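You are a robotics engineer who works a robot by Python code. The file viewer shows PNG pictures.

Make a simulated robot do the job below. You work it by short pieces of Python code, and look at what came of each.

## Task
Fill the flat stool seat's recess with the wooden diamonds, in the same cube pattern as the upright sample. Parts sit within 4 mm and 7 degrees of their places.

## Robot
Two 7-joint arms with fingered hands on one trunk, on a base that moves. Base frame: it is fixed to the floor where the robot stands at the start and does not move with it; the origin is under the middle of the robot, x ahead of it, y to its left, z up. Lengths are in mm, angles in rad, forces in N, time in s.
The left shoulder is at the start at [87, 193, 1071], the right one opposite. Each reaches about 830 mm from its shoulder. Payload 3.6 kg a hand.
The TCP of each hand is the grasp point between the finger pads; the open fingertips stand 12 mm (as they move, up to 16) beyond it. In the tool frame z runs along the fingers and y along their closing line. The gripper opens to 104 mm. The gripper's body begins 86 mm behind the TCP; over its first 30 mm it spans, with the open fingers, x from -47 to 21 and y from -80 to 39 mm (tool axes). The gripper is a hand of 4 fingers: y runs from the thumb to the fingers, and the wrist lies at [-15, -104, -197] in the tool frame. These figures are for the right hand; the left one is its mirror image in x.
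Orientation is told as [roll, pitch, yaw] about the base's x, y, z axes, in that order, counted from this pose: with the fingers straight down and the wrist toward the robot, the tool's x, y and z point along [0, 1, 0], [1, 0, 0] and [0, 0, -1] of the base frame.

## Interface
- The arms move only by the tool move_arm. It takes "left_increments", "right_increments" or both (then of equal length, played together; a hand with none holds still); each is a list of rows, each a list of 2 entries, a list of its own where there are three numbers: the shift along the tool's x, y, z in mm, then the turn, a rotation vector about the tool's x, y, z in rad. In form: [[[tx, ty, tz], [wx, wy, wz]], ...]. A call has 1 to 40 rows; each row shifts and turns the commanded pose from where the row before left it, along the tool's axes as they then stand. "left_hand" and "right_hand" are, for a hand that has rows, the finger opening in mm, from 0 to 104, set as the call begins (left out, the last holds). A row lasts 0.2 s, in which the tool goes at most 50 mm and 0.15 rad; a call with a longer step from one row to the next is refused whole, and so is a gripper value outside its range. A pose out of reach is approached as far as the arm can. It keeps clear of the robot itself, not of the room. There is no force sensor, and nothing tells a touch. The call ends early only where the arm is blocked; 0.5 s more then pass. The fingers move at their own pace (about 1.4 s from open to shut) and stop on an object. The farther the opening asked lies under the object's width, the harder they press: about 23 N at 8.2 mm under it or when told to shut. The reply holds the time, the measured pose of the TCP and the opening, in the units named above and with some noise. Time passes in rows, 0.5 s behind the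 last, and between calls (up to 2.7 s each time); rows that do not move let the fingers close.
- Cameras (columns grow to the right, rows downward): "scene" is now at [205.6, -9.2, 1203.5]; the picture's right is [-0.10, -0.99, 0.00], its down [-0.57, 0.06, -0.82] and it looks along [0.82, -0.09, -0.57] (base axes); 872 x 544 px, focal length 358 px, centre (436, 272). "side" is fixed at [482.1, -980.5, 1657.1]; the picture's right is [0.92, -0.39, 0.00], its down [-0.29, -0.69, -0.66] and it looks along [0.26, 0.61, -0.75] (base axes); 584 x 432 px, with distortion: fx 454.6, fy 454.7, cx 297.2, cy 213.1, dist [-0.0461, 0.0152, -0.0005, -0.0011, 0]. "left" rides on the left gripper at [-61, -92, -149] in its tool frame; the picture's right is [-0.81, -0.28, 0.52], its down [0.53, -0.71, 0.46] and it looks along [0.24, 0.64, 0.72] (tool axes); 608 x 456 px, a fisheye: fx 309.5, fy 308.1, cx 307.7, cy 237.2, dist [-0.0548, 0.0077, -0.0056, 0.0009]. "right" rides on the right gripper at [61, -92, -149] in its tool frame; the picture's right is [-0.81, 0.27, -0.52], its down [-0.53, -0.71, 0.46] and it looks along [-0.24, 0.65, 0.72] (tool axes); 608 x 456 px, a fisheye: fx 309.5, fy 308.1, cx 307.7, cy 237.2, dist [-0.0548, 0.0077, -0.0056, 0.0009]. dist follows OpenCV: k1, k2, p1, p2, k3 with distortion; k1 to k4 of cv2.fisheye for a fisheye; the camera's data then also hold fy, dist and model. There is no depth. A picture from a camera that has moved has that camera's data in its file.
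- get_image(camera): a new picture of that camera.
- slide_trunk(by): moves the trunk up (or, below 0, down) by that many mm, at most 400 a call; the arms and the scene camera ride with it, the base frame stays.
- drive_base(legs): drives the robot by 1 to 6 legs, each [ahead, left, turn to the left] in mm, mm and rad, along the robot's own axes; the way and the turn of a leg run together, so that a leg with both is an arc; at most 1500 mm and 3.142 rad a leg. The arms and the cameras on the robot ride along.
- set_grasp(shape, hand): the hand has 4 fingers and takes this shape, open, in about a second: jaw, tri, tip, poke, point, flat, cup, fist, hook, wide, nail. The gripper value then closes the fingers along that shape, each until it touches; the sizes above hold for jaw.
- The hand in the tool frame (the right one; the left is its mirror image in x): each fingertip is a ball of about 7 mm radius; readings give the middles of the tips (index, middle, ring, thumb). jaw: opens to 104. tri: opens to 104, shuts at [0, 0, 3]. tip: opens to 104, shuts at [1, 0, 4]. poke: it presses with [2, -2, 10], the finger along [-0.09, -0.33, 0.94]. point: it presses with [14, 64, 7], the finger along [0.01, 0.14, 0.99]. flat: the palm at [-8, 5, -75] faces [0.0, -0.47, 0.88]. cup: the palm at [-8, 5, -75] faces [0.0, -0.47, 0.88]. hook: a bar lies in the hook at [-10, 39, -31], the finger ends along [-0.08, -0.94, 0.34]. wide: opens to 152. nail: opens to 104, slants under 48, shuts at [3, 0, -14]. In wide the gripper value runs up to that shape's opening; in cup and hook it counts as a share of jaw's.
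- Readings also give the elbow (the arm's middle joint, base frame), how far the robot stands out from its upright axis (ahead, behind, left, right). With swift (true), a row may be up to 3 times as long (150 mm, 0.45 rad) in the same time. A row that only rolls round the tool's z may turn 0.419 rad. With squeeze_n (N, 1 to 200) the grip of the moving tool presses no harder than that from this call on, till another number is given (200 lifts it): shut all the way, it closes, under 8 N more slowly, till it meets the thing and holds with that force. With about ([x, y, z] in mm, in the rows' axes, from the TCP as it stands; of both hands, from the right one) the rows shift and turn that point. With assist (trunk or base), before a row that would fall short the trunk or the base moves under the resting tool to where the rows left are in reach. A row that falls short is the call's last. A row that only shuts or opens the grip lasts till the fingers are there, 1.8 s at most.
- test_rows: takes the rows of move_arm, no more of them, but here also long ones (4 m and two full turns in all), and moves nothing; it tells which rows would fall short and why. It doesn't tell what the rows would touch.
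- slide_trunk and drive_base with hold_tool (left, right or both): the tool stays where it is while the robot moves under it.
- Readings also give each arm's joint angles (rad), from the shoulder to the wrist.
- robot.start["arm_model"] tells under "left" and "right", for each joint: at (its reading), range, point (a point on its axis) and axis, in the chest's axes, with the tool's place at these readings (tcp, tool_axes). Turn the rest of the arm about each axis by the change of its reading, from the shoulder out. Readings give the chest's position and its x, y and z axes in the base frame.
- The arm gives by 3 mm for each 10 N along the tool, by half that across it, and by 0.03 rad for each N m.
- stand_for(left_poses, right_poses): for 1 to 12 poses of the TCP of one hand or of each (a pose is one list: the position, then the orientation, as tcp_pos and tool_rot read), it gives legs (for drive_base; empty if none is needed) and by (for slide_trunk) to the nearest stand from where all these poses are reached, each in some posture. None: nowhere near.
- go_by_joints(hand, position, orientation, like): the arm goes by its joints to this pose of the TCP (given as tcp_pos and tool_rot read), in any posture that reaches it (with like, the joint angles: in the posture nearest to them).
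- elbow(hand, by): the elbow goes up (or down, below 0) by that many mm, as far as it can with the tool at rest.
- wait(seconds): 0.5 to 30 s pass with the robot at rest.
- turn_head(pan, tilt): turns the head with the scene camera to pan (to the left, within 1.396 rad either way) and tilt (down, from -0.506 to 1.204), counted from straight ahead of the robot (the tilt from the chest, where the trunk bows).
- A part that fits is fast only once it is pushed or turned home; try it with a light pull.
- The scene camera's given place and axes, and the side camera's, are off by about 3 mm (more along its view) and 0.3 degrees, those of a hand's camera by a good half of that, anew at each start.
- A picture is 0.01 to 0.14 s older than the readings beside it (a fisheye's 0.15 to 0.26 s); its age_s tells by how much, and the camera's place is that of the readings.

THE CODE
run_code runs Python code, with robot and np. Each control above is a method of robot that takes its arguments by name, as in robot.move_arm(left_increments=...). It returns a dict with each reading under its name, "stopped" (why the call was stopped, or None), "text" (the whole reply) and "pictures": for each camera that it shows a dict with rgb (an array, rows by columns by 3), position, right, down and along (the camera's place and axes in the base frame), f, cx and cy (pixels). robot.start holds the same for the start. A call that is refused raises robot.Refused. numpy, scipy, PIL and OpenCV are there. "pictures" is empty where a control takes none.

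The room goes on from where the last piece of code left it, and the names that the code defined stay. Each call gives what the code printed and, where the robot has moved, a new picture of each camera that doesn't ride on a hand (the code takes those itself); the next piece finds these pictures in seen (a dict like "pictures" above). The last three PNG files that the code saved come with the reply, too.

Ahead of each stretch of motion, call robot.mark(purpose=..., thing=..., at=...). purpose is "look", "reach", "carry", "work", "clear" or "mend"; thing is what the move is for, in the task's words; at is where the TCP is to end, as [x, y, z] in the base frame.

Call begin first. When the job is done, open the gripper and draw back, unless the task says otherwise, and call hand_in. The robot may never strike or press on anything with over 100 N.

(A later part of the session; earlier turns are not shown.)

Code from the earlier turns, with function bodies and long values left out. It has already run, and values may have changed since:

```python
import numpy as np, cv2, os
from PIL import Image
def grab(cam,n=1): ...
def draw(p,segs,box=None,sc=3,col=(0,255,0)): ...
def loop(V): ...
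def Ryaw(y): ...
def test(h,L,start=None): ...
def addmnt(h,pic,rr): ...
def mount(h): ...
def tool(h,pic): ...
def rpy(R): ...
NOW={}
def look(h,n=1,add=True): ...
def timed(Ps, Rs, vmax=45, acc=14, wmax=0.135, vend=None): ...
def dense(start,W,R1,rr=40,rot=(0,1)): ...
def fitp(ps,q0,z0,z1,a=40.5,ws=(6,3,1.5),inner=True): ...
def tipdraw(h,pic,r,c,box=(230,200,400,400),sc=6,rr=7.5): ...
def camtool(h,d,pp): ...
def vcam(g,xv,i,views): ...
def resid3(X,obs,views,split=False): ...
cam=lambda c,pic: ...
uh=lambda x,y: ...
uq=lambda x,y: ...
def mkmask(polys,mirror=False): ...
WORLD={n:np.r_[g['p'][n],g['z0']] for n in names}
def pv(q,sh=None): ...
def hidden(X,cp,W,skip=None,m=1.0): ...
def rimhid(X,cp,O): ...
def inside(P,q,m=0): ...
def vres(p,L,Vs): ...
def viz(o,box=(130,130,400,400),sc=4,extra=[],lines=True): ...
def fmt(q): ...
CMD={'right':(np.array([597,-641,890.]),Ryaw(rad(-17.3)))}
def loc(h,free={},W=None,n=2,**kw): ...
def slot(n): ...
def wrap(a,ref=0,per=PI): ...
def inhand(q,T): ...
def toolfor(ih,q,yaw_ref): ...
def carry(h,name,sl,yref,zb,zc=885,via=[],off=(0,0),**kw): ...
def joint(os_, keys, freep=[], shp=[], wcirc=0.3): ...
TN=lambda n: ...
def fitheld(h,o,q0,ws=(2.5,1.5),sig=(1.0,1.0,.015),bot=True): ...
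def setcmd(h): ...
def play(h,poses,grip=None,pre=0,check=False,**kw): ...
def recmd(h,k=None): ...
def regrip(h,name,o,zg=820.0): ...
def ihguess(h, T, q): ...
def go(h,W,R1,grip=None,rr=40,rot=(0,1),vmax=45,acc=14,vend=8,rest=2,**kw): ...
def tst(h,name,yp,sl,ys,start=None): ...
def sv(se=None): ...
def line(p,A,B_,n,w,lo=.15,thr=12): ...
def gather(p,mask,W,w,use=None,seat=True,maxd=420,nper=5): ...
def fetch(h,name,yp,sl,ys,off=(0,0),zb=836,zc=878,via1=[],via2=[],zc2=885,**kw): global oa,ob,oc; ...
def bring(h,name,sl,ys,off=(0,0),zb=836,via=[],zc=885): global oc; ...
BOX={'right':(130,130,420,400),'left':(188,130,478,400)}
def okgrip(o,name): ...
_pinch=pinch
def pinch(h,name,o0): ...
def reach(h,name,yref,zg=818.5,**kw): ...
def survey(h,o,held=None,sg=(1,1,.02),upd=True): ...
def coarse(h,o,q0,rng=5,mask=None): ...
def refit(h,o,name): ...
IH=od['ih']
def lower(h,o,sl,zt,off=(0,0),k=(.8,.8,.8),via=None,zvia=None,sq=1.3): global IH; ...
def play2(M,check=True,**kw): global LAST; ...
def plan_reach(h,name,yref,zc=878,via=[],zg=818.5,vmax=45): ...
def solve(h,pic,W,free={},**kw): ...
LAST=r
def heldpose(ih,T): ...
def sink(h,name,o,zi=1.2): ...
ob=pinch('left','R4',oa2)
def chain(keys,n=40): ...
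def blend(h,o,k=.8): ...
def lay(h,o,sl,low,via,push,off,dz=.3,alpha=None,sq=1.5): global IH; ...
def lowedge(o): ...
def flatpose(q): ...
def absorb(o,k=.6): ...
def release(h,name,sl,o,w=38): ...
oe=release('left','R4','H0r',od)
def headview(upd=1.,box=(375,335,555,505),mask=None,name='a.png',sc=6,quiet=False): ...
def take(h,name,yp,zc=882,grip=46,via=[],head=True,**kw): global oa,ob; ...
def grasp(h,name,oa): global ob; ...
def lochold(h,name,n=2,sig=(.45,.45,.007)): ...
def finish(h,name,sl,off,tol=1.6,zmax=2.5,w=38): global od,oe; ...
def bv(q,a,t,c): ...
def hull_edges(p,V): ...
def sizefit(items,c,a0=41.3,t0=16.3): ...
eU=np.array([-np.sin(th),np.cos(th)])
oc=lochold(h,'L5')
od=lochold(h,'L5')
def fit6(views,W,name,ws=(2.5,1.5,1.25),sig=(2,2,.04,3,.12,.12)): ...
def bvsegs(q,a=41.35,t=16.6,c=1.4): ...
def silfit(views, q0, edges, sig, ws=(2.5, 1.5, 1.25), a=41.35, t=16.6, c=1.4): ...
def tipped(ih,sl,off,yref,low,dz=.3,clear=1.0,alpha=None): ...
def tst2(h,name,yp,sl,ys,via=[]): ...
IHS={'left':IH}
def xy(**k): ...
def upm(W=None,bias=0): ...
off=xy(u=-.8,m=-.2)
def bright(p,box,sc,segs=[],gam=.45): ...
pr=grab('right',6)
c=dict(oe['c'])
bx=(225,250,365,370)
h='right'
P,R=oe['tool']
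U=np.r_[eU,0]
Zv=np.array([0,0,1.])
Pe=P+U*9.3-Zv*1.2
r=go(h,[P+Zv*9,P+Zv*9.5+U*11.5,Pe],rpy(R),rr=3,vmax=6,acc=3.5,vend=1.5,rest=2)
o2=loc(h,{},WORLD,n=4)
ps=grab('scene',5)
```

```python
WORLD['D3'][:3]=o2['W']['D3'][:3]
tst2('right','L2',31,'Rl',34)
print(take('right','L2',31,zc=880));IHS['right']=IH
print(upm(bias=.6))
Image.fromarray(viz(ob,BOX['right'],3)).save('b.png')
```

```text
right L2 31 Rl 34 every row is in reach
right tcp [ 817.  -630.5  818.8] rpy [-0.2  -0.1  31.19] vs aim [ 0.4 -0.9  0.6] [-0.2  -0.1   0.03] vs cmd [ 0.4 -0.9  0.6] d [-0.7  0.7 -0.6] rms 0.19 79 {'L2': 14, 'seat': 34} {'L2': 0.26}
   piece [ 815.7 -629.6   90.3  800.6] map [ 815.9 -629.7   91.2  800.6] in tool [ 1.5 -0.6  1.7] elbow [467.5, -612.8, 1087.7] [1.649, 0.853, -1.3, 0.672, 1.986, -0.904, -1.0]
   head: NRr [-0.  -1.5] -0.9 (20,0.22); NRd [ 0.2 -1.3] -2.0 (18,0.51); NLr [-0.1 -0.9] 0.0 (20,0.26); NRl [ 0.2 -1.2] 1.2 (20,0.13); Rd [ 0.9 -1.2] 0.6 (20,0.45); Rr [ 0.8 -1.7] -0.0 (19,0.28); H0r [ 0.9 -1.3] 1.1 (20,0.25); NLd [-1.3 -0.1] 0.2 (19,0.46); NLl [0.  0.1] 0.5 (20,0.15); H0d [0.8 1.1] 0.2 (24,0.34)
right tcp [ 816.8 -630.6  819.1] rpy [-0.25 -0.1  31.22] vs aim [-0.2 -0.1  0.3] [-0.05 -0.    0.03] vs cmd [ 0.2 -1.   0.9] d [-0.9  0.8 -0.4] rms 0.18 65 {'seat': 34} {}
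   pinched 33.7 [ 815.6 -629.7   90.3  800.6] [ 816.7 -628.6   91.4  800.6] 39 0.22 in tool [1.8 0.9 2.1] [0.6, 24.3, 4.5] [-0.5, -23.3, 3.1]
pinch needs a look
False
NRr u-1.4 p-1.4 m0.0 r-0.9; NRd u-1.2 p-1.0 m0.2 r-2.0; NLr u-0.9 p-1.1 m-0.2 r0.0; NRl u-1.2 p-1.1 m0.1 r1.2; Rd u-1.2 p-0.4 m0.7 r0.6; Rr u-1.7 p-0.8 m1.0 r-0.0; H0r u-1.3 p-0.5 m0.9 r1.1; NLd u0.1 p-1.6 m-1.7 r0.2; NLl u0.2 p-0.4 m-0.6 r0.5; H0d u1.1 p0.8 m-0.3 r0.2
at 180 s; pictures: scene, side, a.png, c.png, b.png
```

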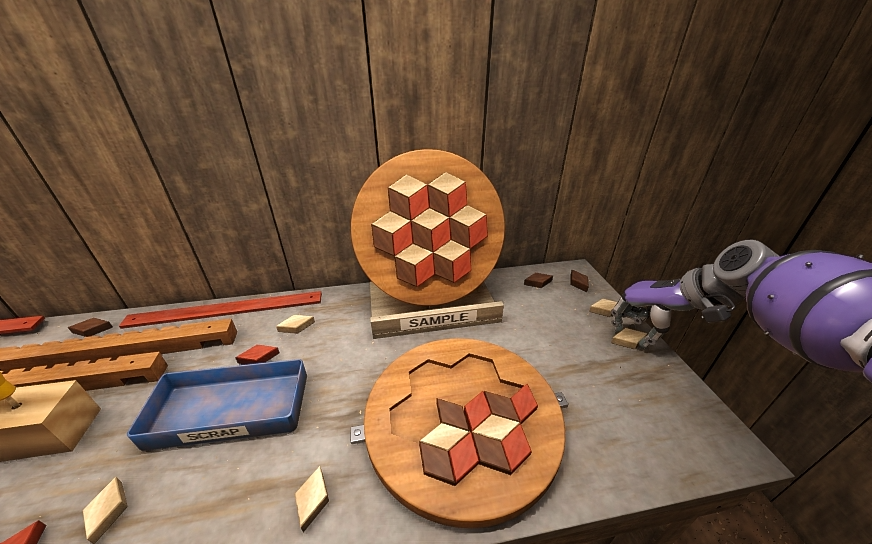

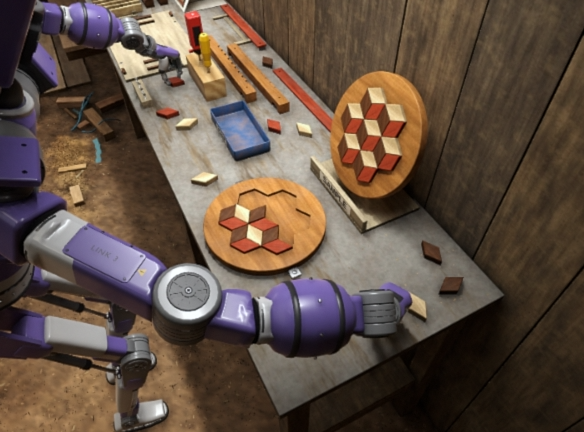

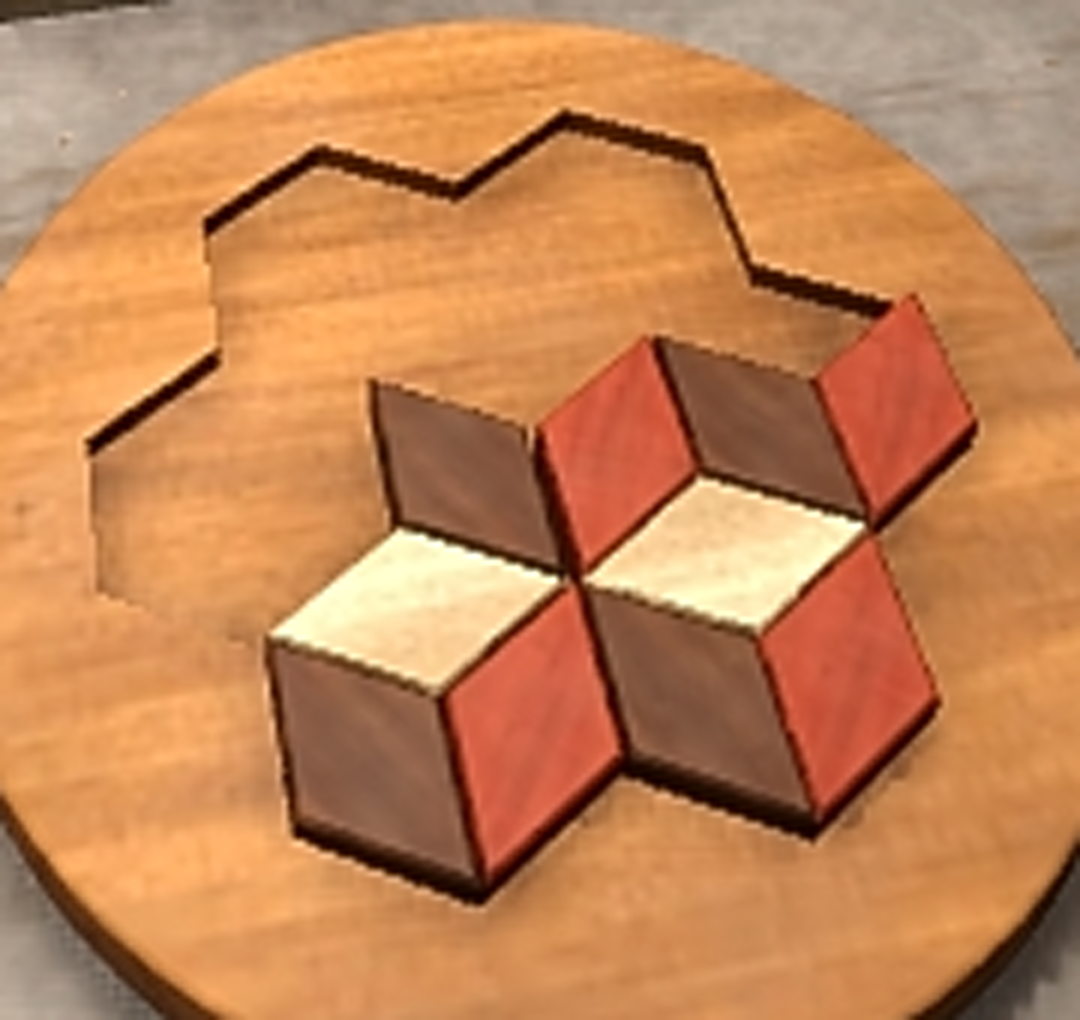

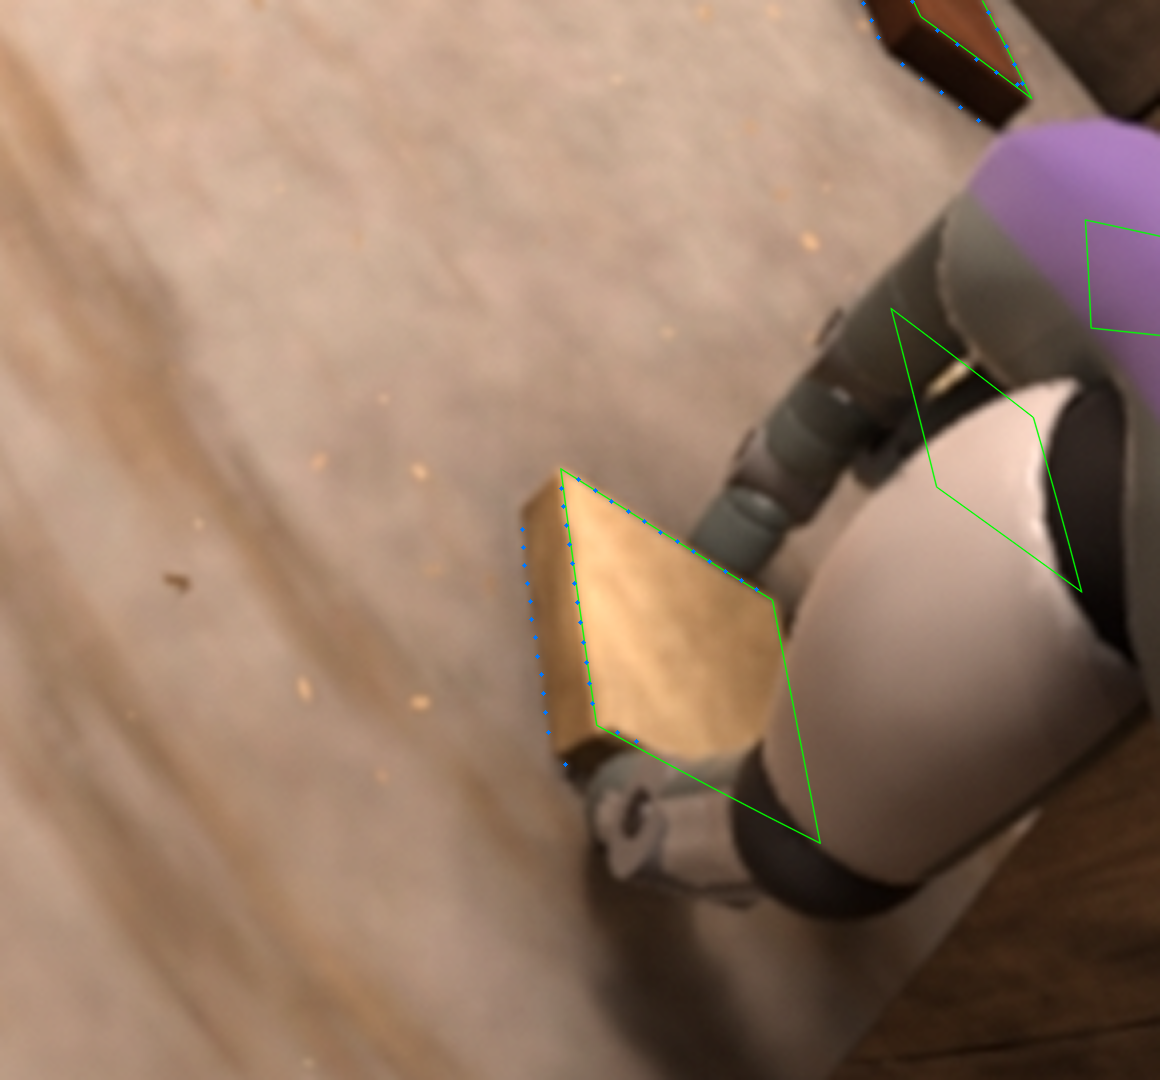

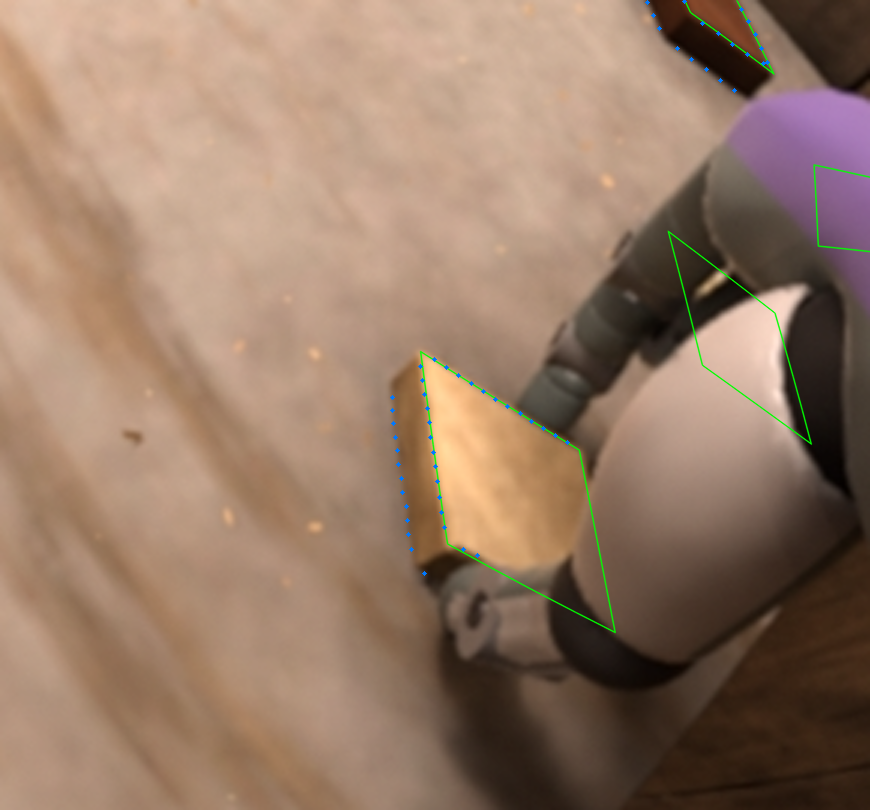

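```python
def pinch(h,name,o0):
    o=_pinch(h,name,o0);ft=LAST[h+'_fingertips'];IHS[h]=IH
    k=len([l for l in o['L'] if l[0]=='h']);r=vres(o['c'],[l for l in o['L'] if l[0]=='h'],{'h':pv(o['W'][name])})*.6
    o['ok']=k>=14 and np.sqrt(np.mean(r*r))<.5 and abs(IH[0][1]+.4)<2.5 and ft[0][1]-ft[3][1]>45.3 and ft[0][1]-ft[3][1]<50 and IH[0][2]<3.2
    return o
def bring2(h,name,sl,ys,off,**kw):
    global IH
    IH=IHS[h];NOW[h]=CMD[h];r=bring(h,name,sl,ys,off=off,**dict(dict(zb=836.5,zc=884),**kw));print('   ',upm(oc['W']));return r
bring2('left','R6','Lr',34,xy(u=4.5,p=4),via=[(600,230,888)])
```

```text
elbow [561.5, 12.3, 1088.7] [1.815, 0.162, -1.674, 1.719, 0.771, -1.838, 2.143]
left tcp [ 679.6 -226.1  853.9] rpy [-0.15 -0.07 34.81] vs aim [-0.2  1.5 -1.3] [-0.15 -0.07  0.08] d [-1.2  2.1 -0.2] rms 0.37 346
   held [ 678.9 -228.   -25.5  835.2   -0.     0.1] slip [-0.3 -0.6  0.1] 38 0.32 w 30.4 [-0.6, 22.9, 5.3] [-0.1, -24.1, 3.5]
   hover err [1.2 5.6] 0.2
    NRr u-0.3 p-0.3 m-0.0 r-0.4; NRd u-0.9 p-1.6 m-0.7 r-1.5; NLr u-0.6 p-1.3 m-0.7 r0.6; NRl u-1.3 p-1.1 m0.2 r1.1; Rd u-0.6 p0.4 m1.1 r0.9; Rr u-1.8 p0.0 m1.8 r-0.0; H0r u-0.9 p-0.4 m0.6 r1.0; NLd u0.3 p-0.8 m-1.1 r0.1; NLl u0.9 p-0.1 m-1.0 r0.6; H0d u1.2 p1.1 m-0.0 r0.3
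at 185 s; pictures: scene, side, b.png
```

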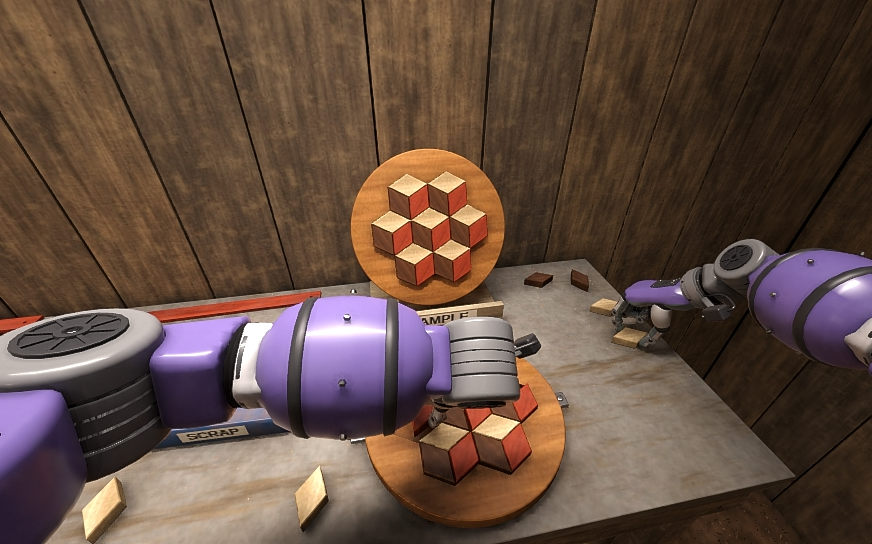

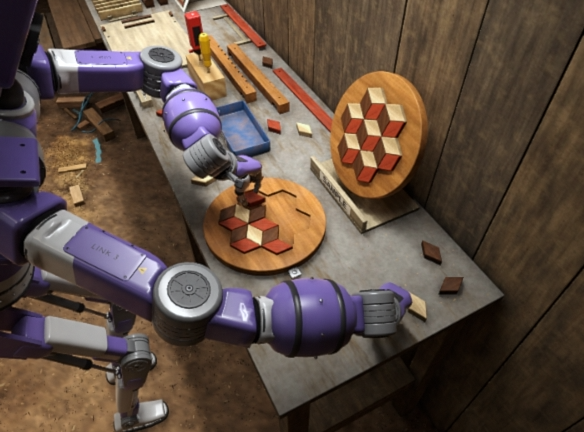

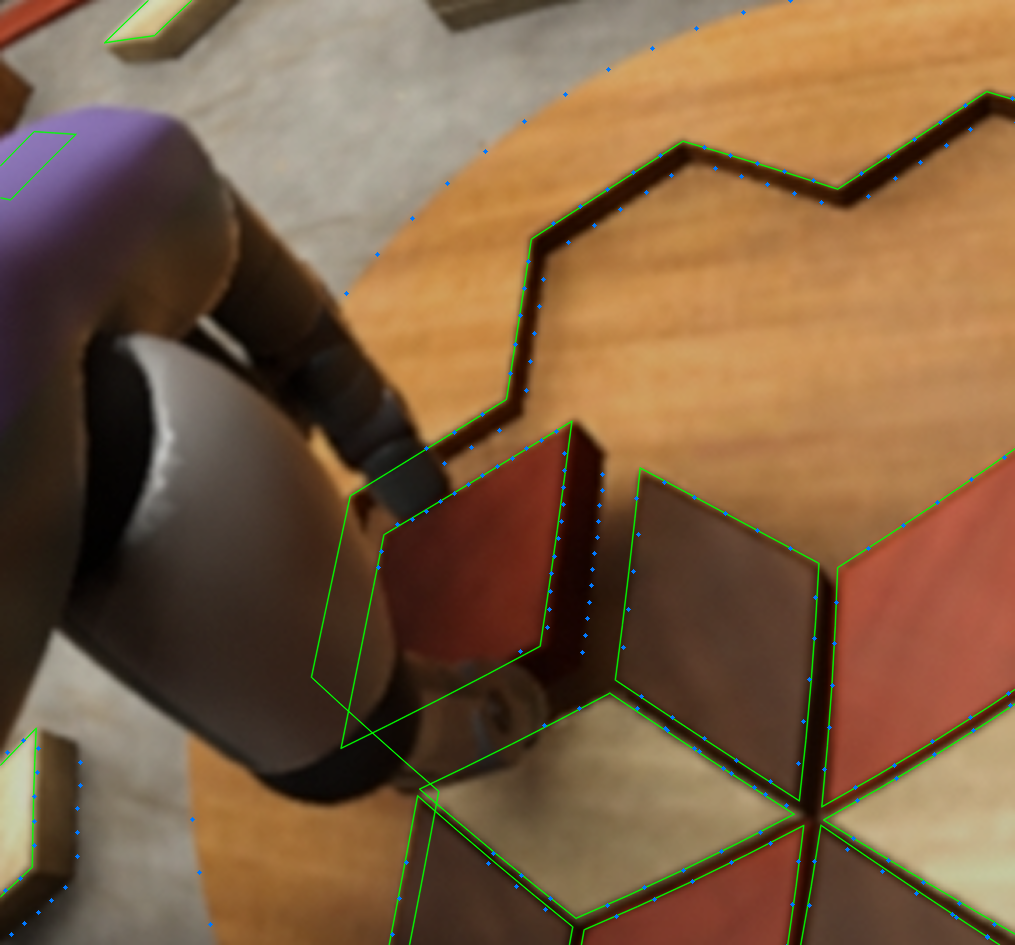

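```python
off=xy(u=-1.2,p=.2)
lay('left',oc,'Lr','index',via=xy(u=4,p=3.5),push=xy(u=-2.4,p=-1.6),off=off)
print(finish('left','R6','Lr',off,tol=1.2))
```

```text
tilt 15.8 low finger at 821.3
left tcp [ 685.  -229.7  839.4] rpy [ 0.05 15.82 34.73] vs aim [ 0.9 -0.1  0.7] [-0.03  0.07  0.1 ] d [ 0.   0.7 -0.9] rms 0.29 331
   held [ 684.4 -232.3  -25.5  821.2   -8.9   13.3] slip [ 0.5 -0.4  0.1] 30 0.3 w 31.7 [0.5, 23.8, 4.3] [-0.1, -24.1, 3.5]
   would land [ 2.3 -1.6] 0.2 corners [ 1.   1.1 10.7 10.9]
needs a look
False
at 188 s; pictures: scene, side, b.png
```

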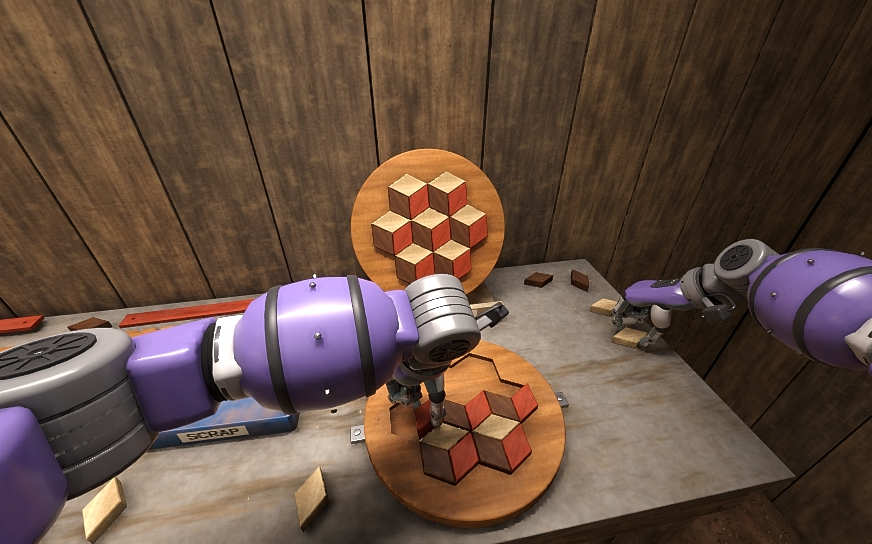

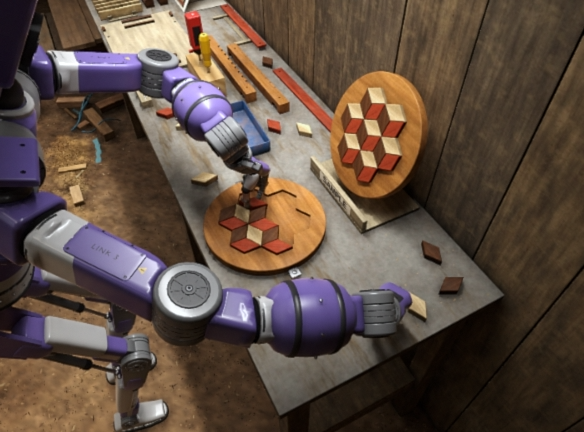

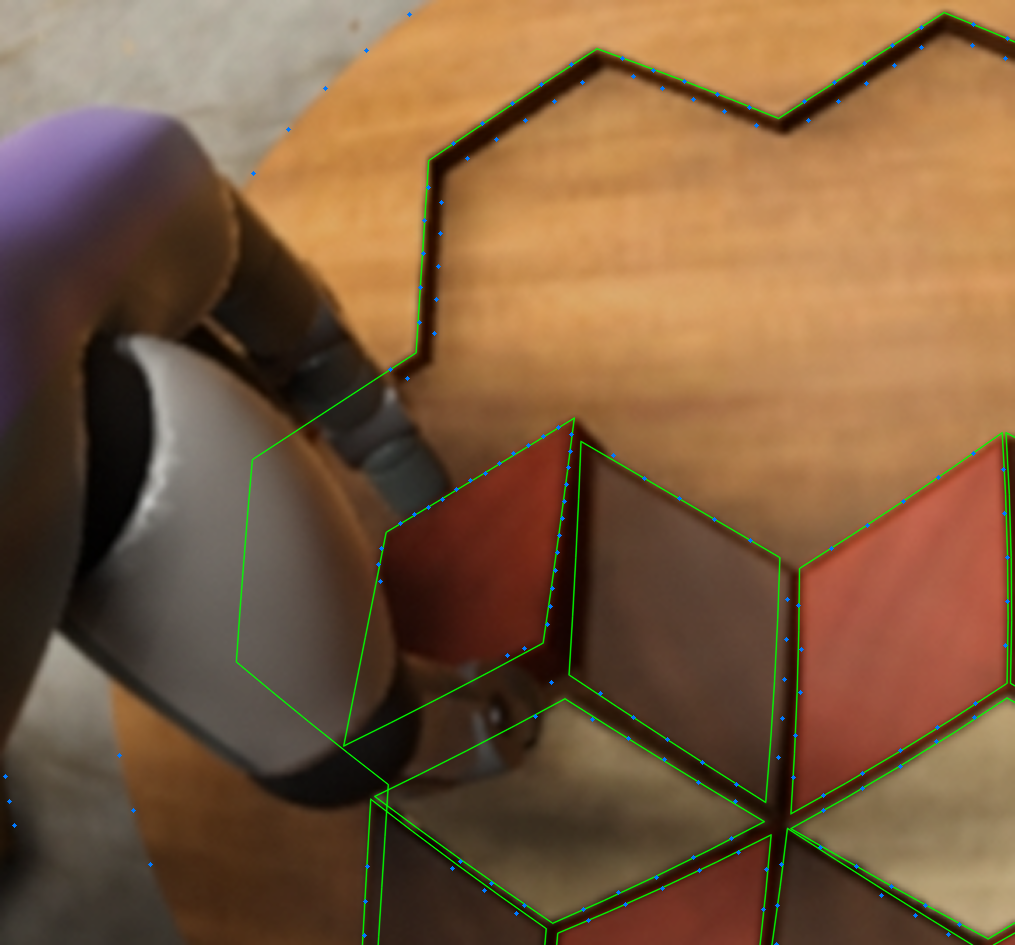

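```python
def nudge(h,d,**kw):
    P,R=NOW[h];return play(h,[(P+np.array(d),R)]*2,**kw)
def settle(h,name,sl,o,off,z=.1,w=38):
    # last small correction, then let go
    global oe
    f=flatpose(o['held']);d=np.r_[slot(sl)[:2]+off-f[:2],z-lowedge(o)[0]];print('   corr',np.round(d,1))
    nudge(h,d);o=dict(o);o['held']=o['held'].copy();o['held'][:2]+=d[:2];o['held'][3]+=d[2]
    oe=release(h,name,sl,o,w);NOW[h]=oe['tool']
    Image.fromarray(bright(oe['c'],BOX[h],3.2,gam=.6)).save('b.png')
settle('left','R6','Lr',od,xy(u=-1.6,p=.1))
```

```text
corr [-1.2  0.1 -0.9]
left tcp [ 682.2 -229.8  837.8] rpy [ 0.07 15.85 34.66] vs aim [-1.6 -0.2 -0.7] [ 0.02  0.03 -0.06] vs cmd [-0.9  0.9 -1. ] d [ 0.3  1.8 -0.6] rms 0.28 299 {'seat': 101} {}
   released R6 Lr [ 680.3 -231.9  -28.2  815.9] 27 0.35 err [2.5 1.6] -2.5 moved (tool x,y) [1.8 2.8] 36.1 [-0.1, 27.0, 5.0] [0.3, -27.1, 3.0]
    {'NRr': [-1.1, -1.6], 'NRd': [-0.8, -1.0], 'NLr': [-1.4, -0.5], 'NRl': [-0.5, -1.5], 'Rd': [1.0, -0.5], 'Rr': [0.5, -1.7], 'H0r': [0.4, -1.3], 'NLd': [-1.0, 0.4], 'NLl': [-1.0, 0.4], 'H0d': [1.9, 1.1], 'Lr': [2.5, 1.6]}
at 190 s; pictures: scene, side, c.png, b.png
```

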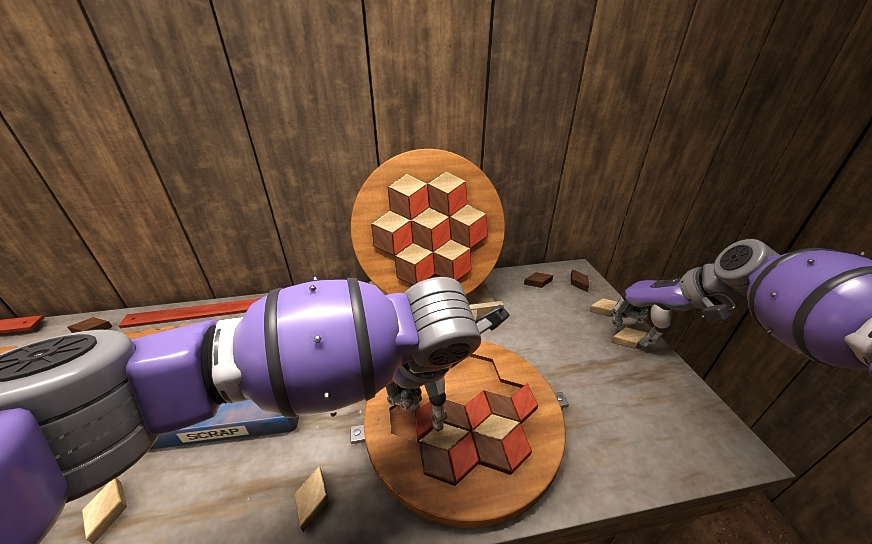

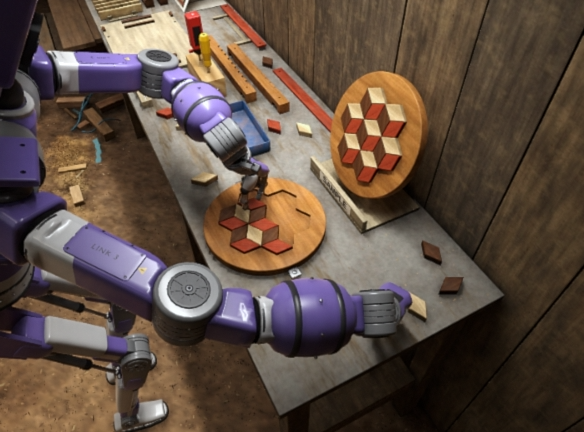

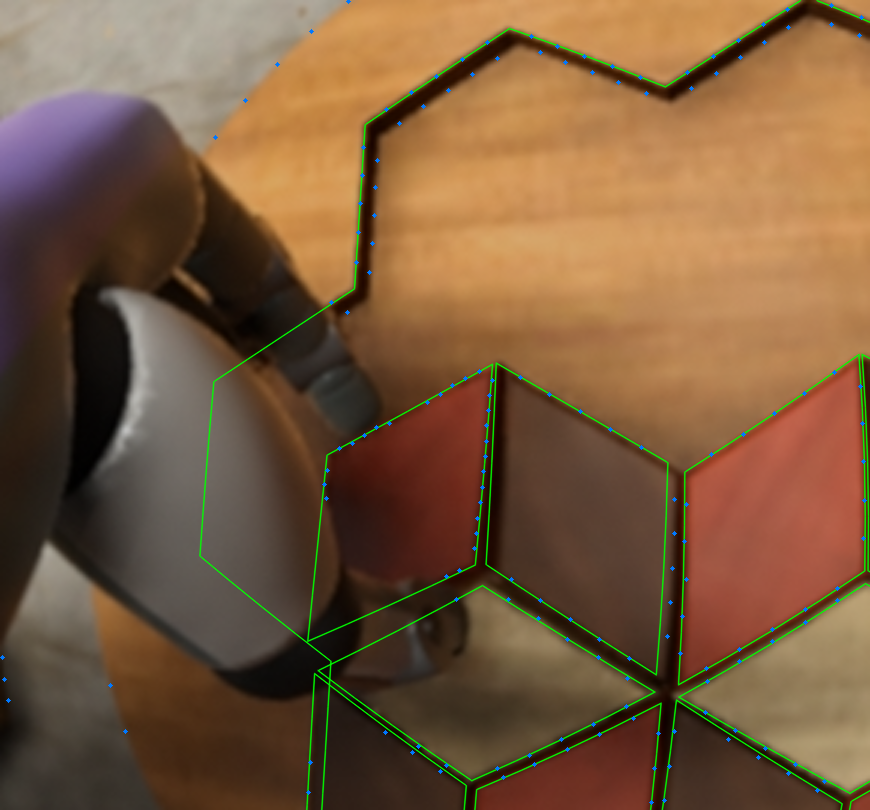

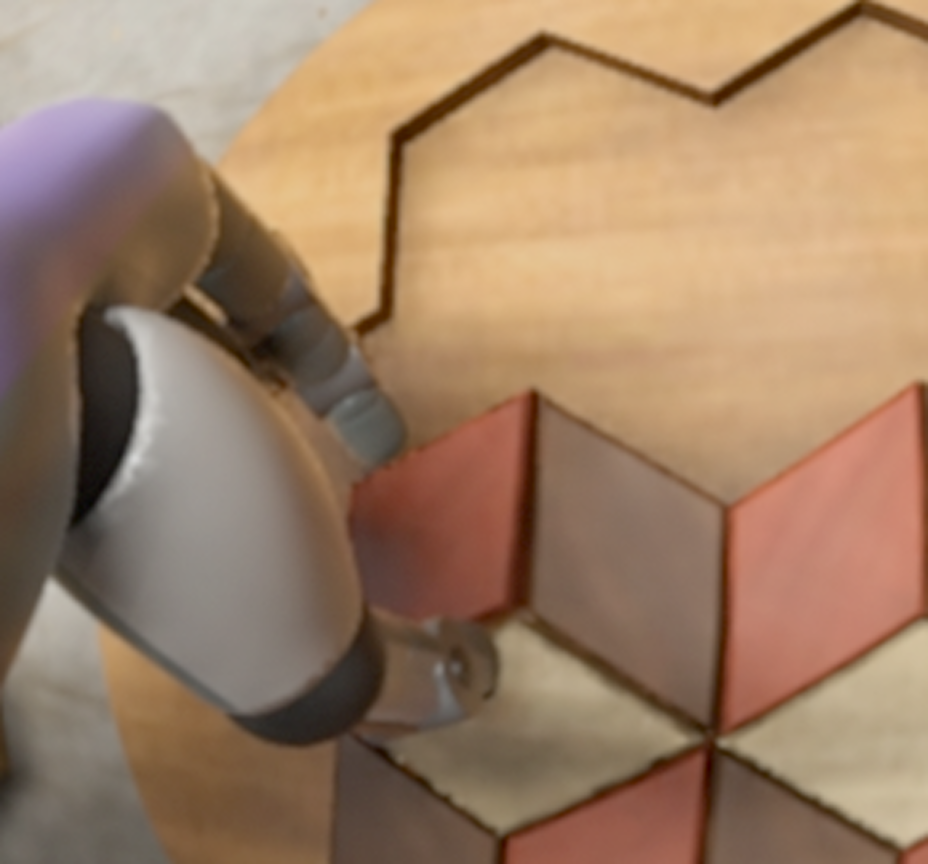

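```python
print(take('left','L4',51,zc=878))
print(upm(bias=.6))
Image.fromarray(viz(ob,BOX['left'],3)).save('b.png')
```

```text
left tcp [599.2 -76.8 816.6] rpy [-0.09 -0.34 51.61] vs aim [ 0.8  1.  -1.6] [-0.09 -0.34  0.08] vs cmd [ 0.8  1.  -1.6] d [-0.5  2.5 -0.1] rms 0.25 106 {'L4': 16, 'seat': 45} {'L4': 0.27}
   piece [598.6 -78.3  -9.1 800.6] map [597.9 -78.4  -8.5 800.6] in tool [-0.5 -1.6 -0.4] elbow [538.1, 122.6, 1111.5] [1.904, 0.515, -1.965, 2.155, 0.869, -1.838, 2.637]
   head: NRr [-0.1 -1.6] -0.8 (20,0.23); NRd [-0.7 -1.3] -1.6 (19,0.51); NLr [-0.3 -0.9] 0.2 (20,0.26); NRl [ 0.1 -1.3] 1.3 (20,0.12); Rd [ 0.9 -1. ] 0.8 (20,0.49); Rr [ 0.8 -1.7] 0.6 (20,0.34); H0r [ 0.9 -1.6] 0.8 (20,0.27); NLd [-0.9 -0.1] 0.2 (19,0.48); NLl [-0.1  0.6] 0.7 (20,0.10); H0d [ 1.3 -0.6] 0.4 (21,0.43); Lr [3.2 1. ] -3.1 (25,0.30)
left tcp [599.4 -77.  816.7] rpy [-0.11 -0.38 51.63] vs aim [ 0.3 -0.3  0.1] [-0.02 -0.04  0.02] vs cmd [ 1.   0.7 -1.5] d [-0.5  2.1 -0.1] rms 0.3 75 {'seat': 29} {}
   pinched 29.6 [598.9 -77.9  -9.1 800.6] [598.6 -80.2  -8.6 800.6] 43 0.29 in tool [-1.3 -3.  -0.3] [0.0, 22.0, 4.0] [0.4, -25.8, 3.0]
pinch needs a look
False
NRr u-1.5 p-1.5 m0.1 r-0.8; NRd u-1.2 p-1.8 m-0.6 r-1.6; NLr u-0.9 p-1.3 m-0.4 r0.2; NRl u-1.2 p-1.1 m0.1 r1.3; Rd u-1.0 p-0.4 m0.7 r0.8; Rr u-1.7 p-0.7 m0.9 r0.6; H0r u-1.6 p-0.6 m1.0 r0.8; NLd u0.0 p-1.3 m-1.3 r0.2; NLl u0.7 p-0.3 m-0.9 r0.7; H0d u-0.7 p0.2 m0.9 r0.4; Lr u0.9 p2.7 m1.9 r-3.1
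at 194 s; pictures: scene, side, a.png, c.png, b.png
```

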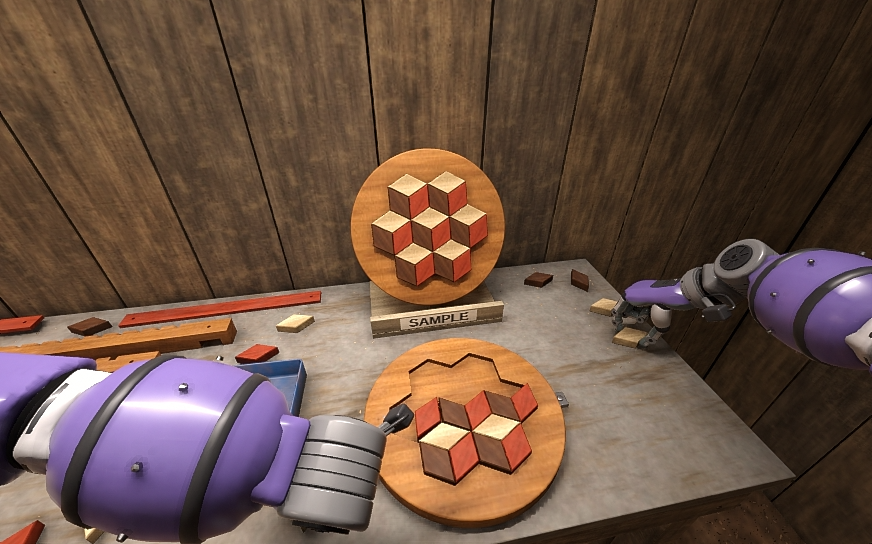

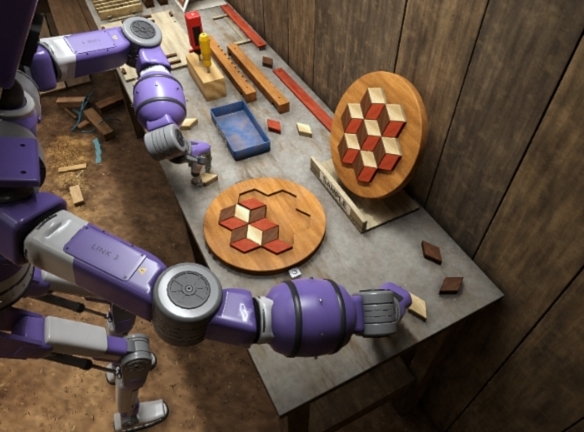

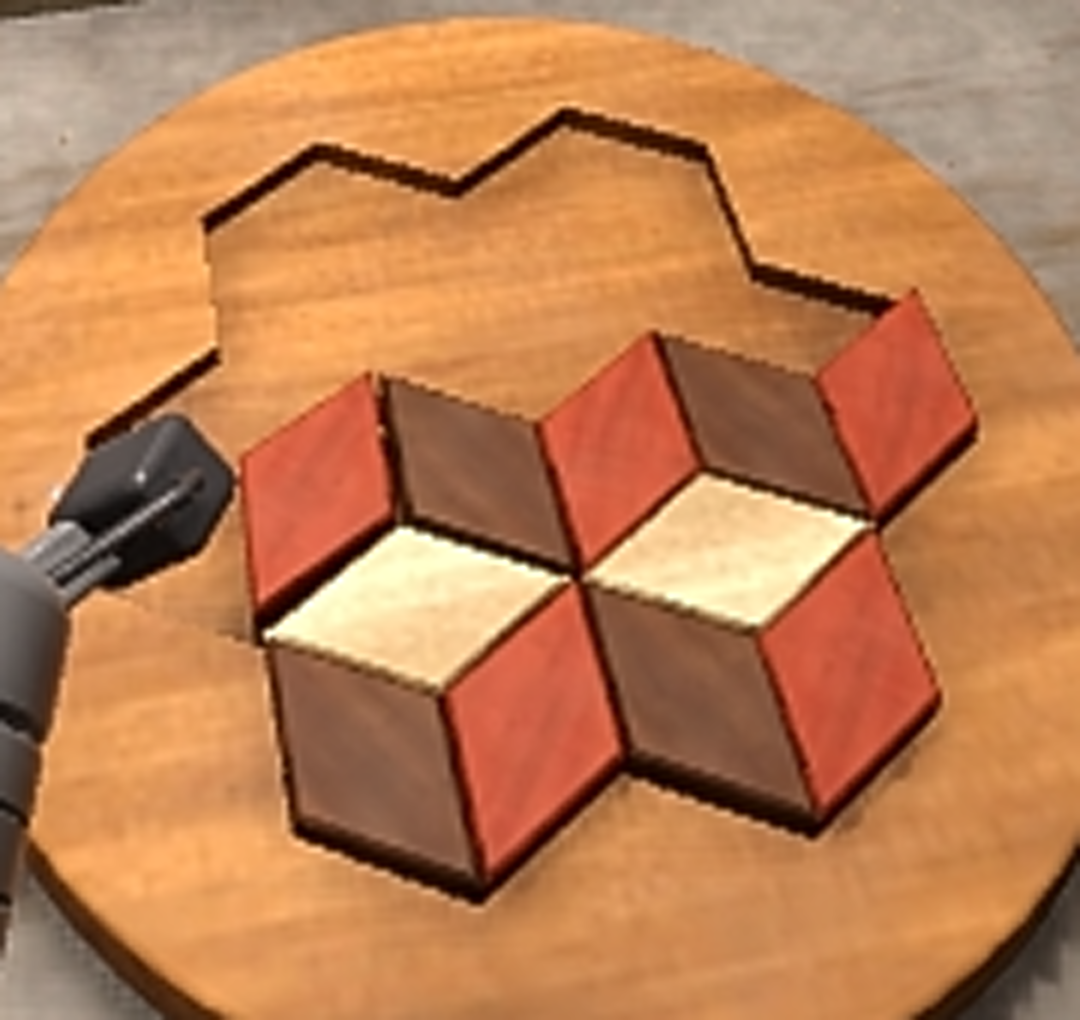

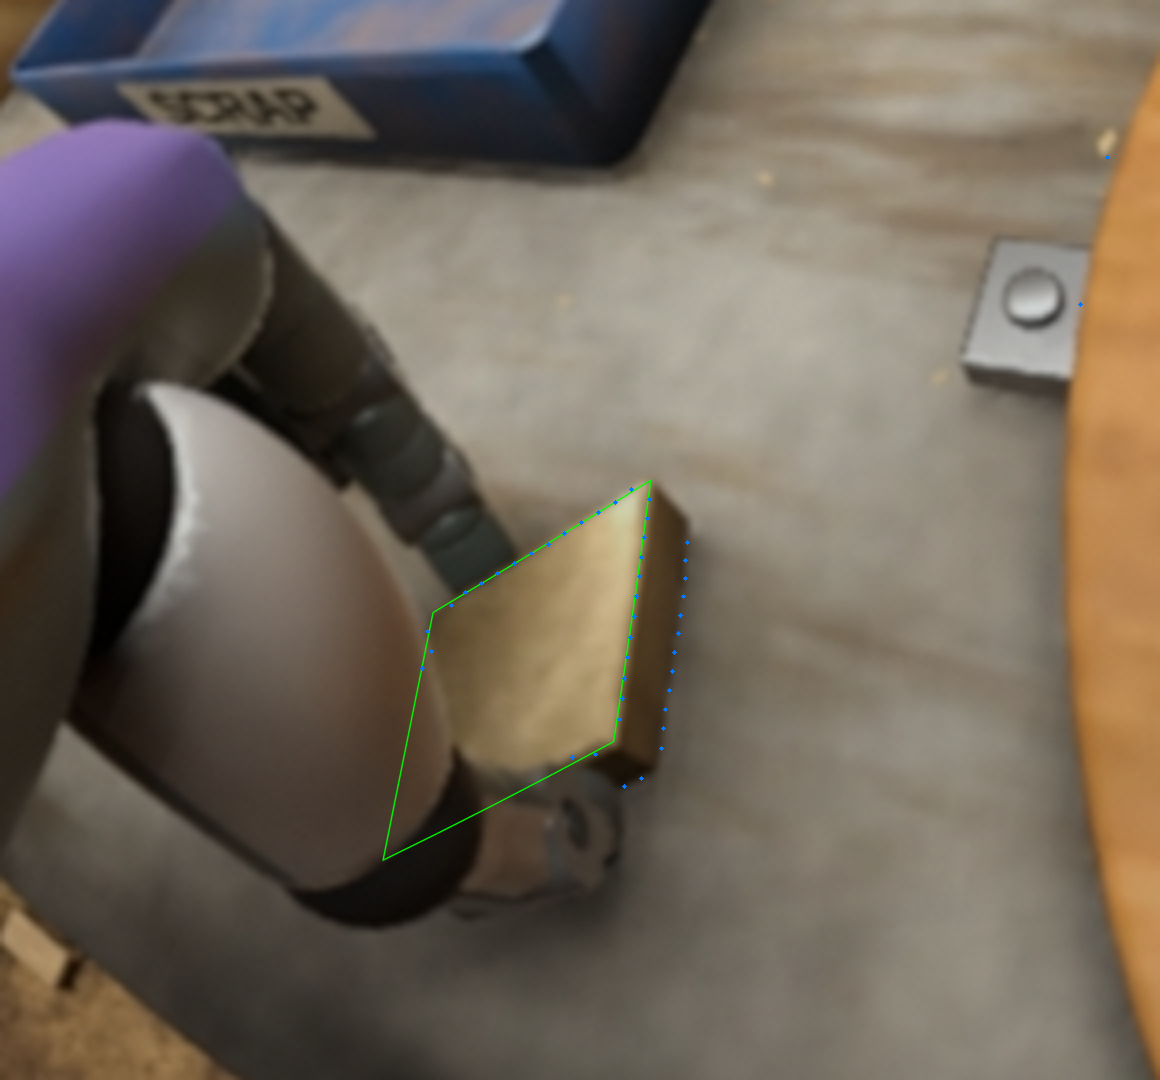

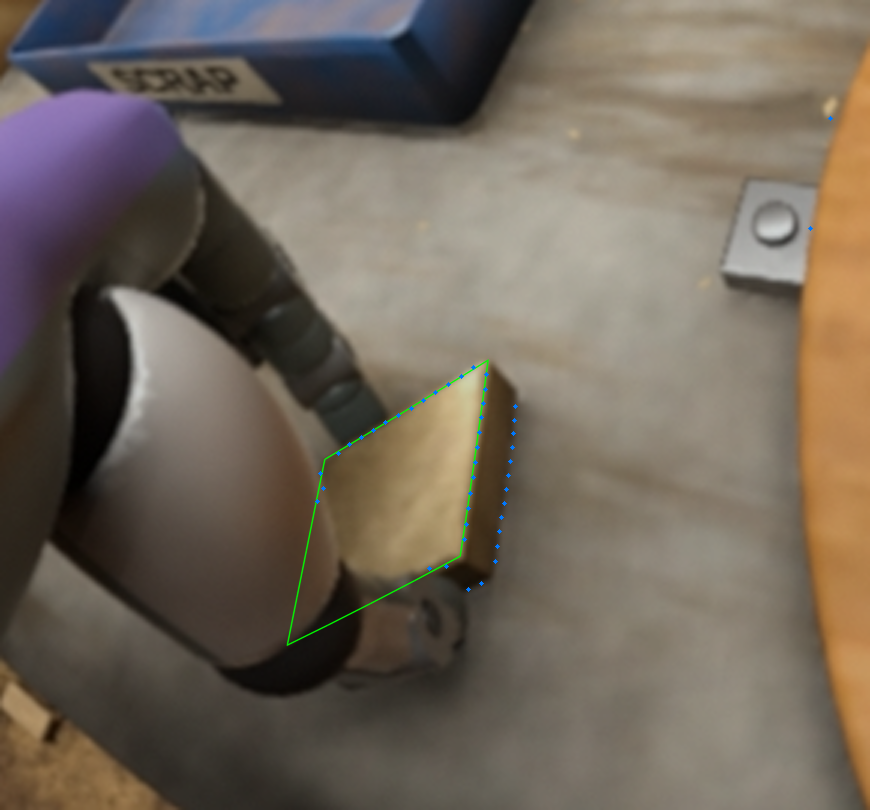

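```python
def pinch(h,name,o0):
    o=_pinch(h,name,o0);ft=LAST[h+'_fingertips'];IHS[h]=IH
    k=len([l for l in o['L'] if l[0]=='h']);r=vres(o['c'],[l for l in o['L'] if l[0]=='h'],{'h':pv(o['W'][name])})*.6
    o['ok']=k>=14 and np.sqrt(np.mean(r*r))<.5 and abs(IH[0][1]-(ft[0][1]+ft[3][1])/2+.3)<1.8 and ft[0][1]-ft[3][1]>45.3 and ft[0][1]-ft[3][1]<50 and IH[0][2]<3.2
    return o
def lay0(h,o,sl,via,push,off,zb=826.3,zend=816.1,sq=2.5):
    global IH
    IH=o['ih'];y0=rpy(o['tool'][1])[2];blend(h,o)
    def lev(f,z):
        q=slot(sl).copy();q[:2]+=f;q[3]=z;P,y=toolfor(IH,q,y0);return P,Ryaw(y)
    k1=[NOW[h],lev(via,834),lev(via,zb+1.5),lev((np.array(via)+push)/2,zb+.3),lev(push,zb)]
    ps=timed(*chain(k1),vmax=5,acc=3,vend=2)
    ps+=timed(*chain([k1[-1],lev(off,zb-1.5),lev(off,zend)]),vmax=4,acc=1.6,vend=1.)
    return play(h,ps+[ps[-1]]*2,0,check=True,squeeze_n=sq)
bring2('left','L4','Ll',-26,xy(p=6.5,m=1.5),zc=874)
```

```text
elbow [553.0, 99.8, 1170.5] [2.117, 0.447, -2.016, 1.827, 0.819, -0.869, 1.326]
left tcp [ 716.6 -207.8  853.9] rpy [  0.03   0.17 -25.16] vs aim [ 1.3 -0.   1.2] [0.03 0.17 0.3 ] d [ 0.5  0.8 -0.8] rms 0.32 361
   held [ 713.3 -207.7  -85.4  837.7    0.4    0.4] slip [0.  0.1 0. ] 35 0.38 w 29.4 [0.0, 22.0, 4.0] [0.4, -25.8, 3.0]
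   hover err [5.5 5.4] 0.3
    NRr u-1.5 p-1.5 m-0.0 r-0.2; NRd u-1.4 p-1.8 m-0.4 r-1.6; NLr u-1.0 p-1.1 m-0.1 r0.3; NRl u-1.4 p-1.0 m0.4 r1.2; Rd u-1.4 p-0.2 m1.2 r1.1; Rr u-1.8 p-0.9 m0.9 r0.6; H0r u-1.8 p-0.1 m1.7 r1.1; NLd u0.8 p-0.9 m-1.7 r0.6; NLl u0.7 p-0.0 m-0.7 r0.7; H0d u-0.9 p0.4 m1.2 r0.2; Lr u0.3 p3.0 m2.7 r-2.6
at 198 s; pictures: scene, side, b.png
```

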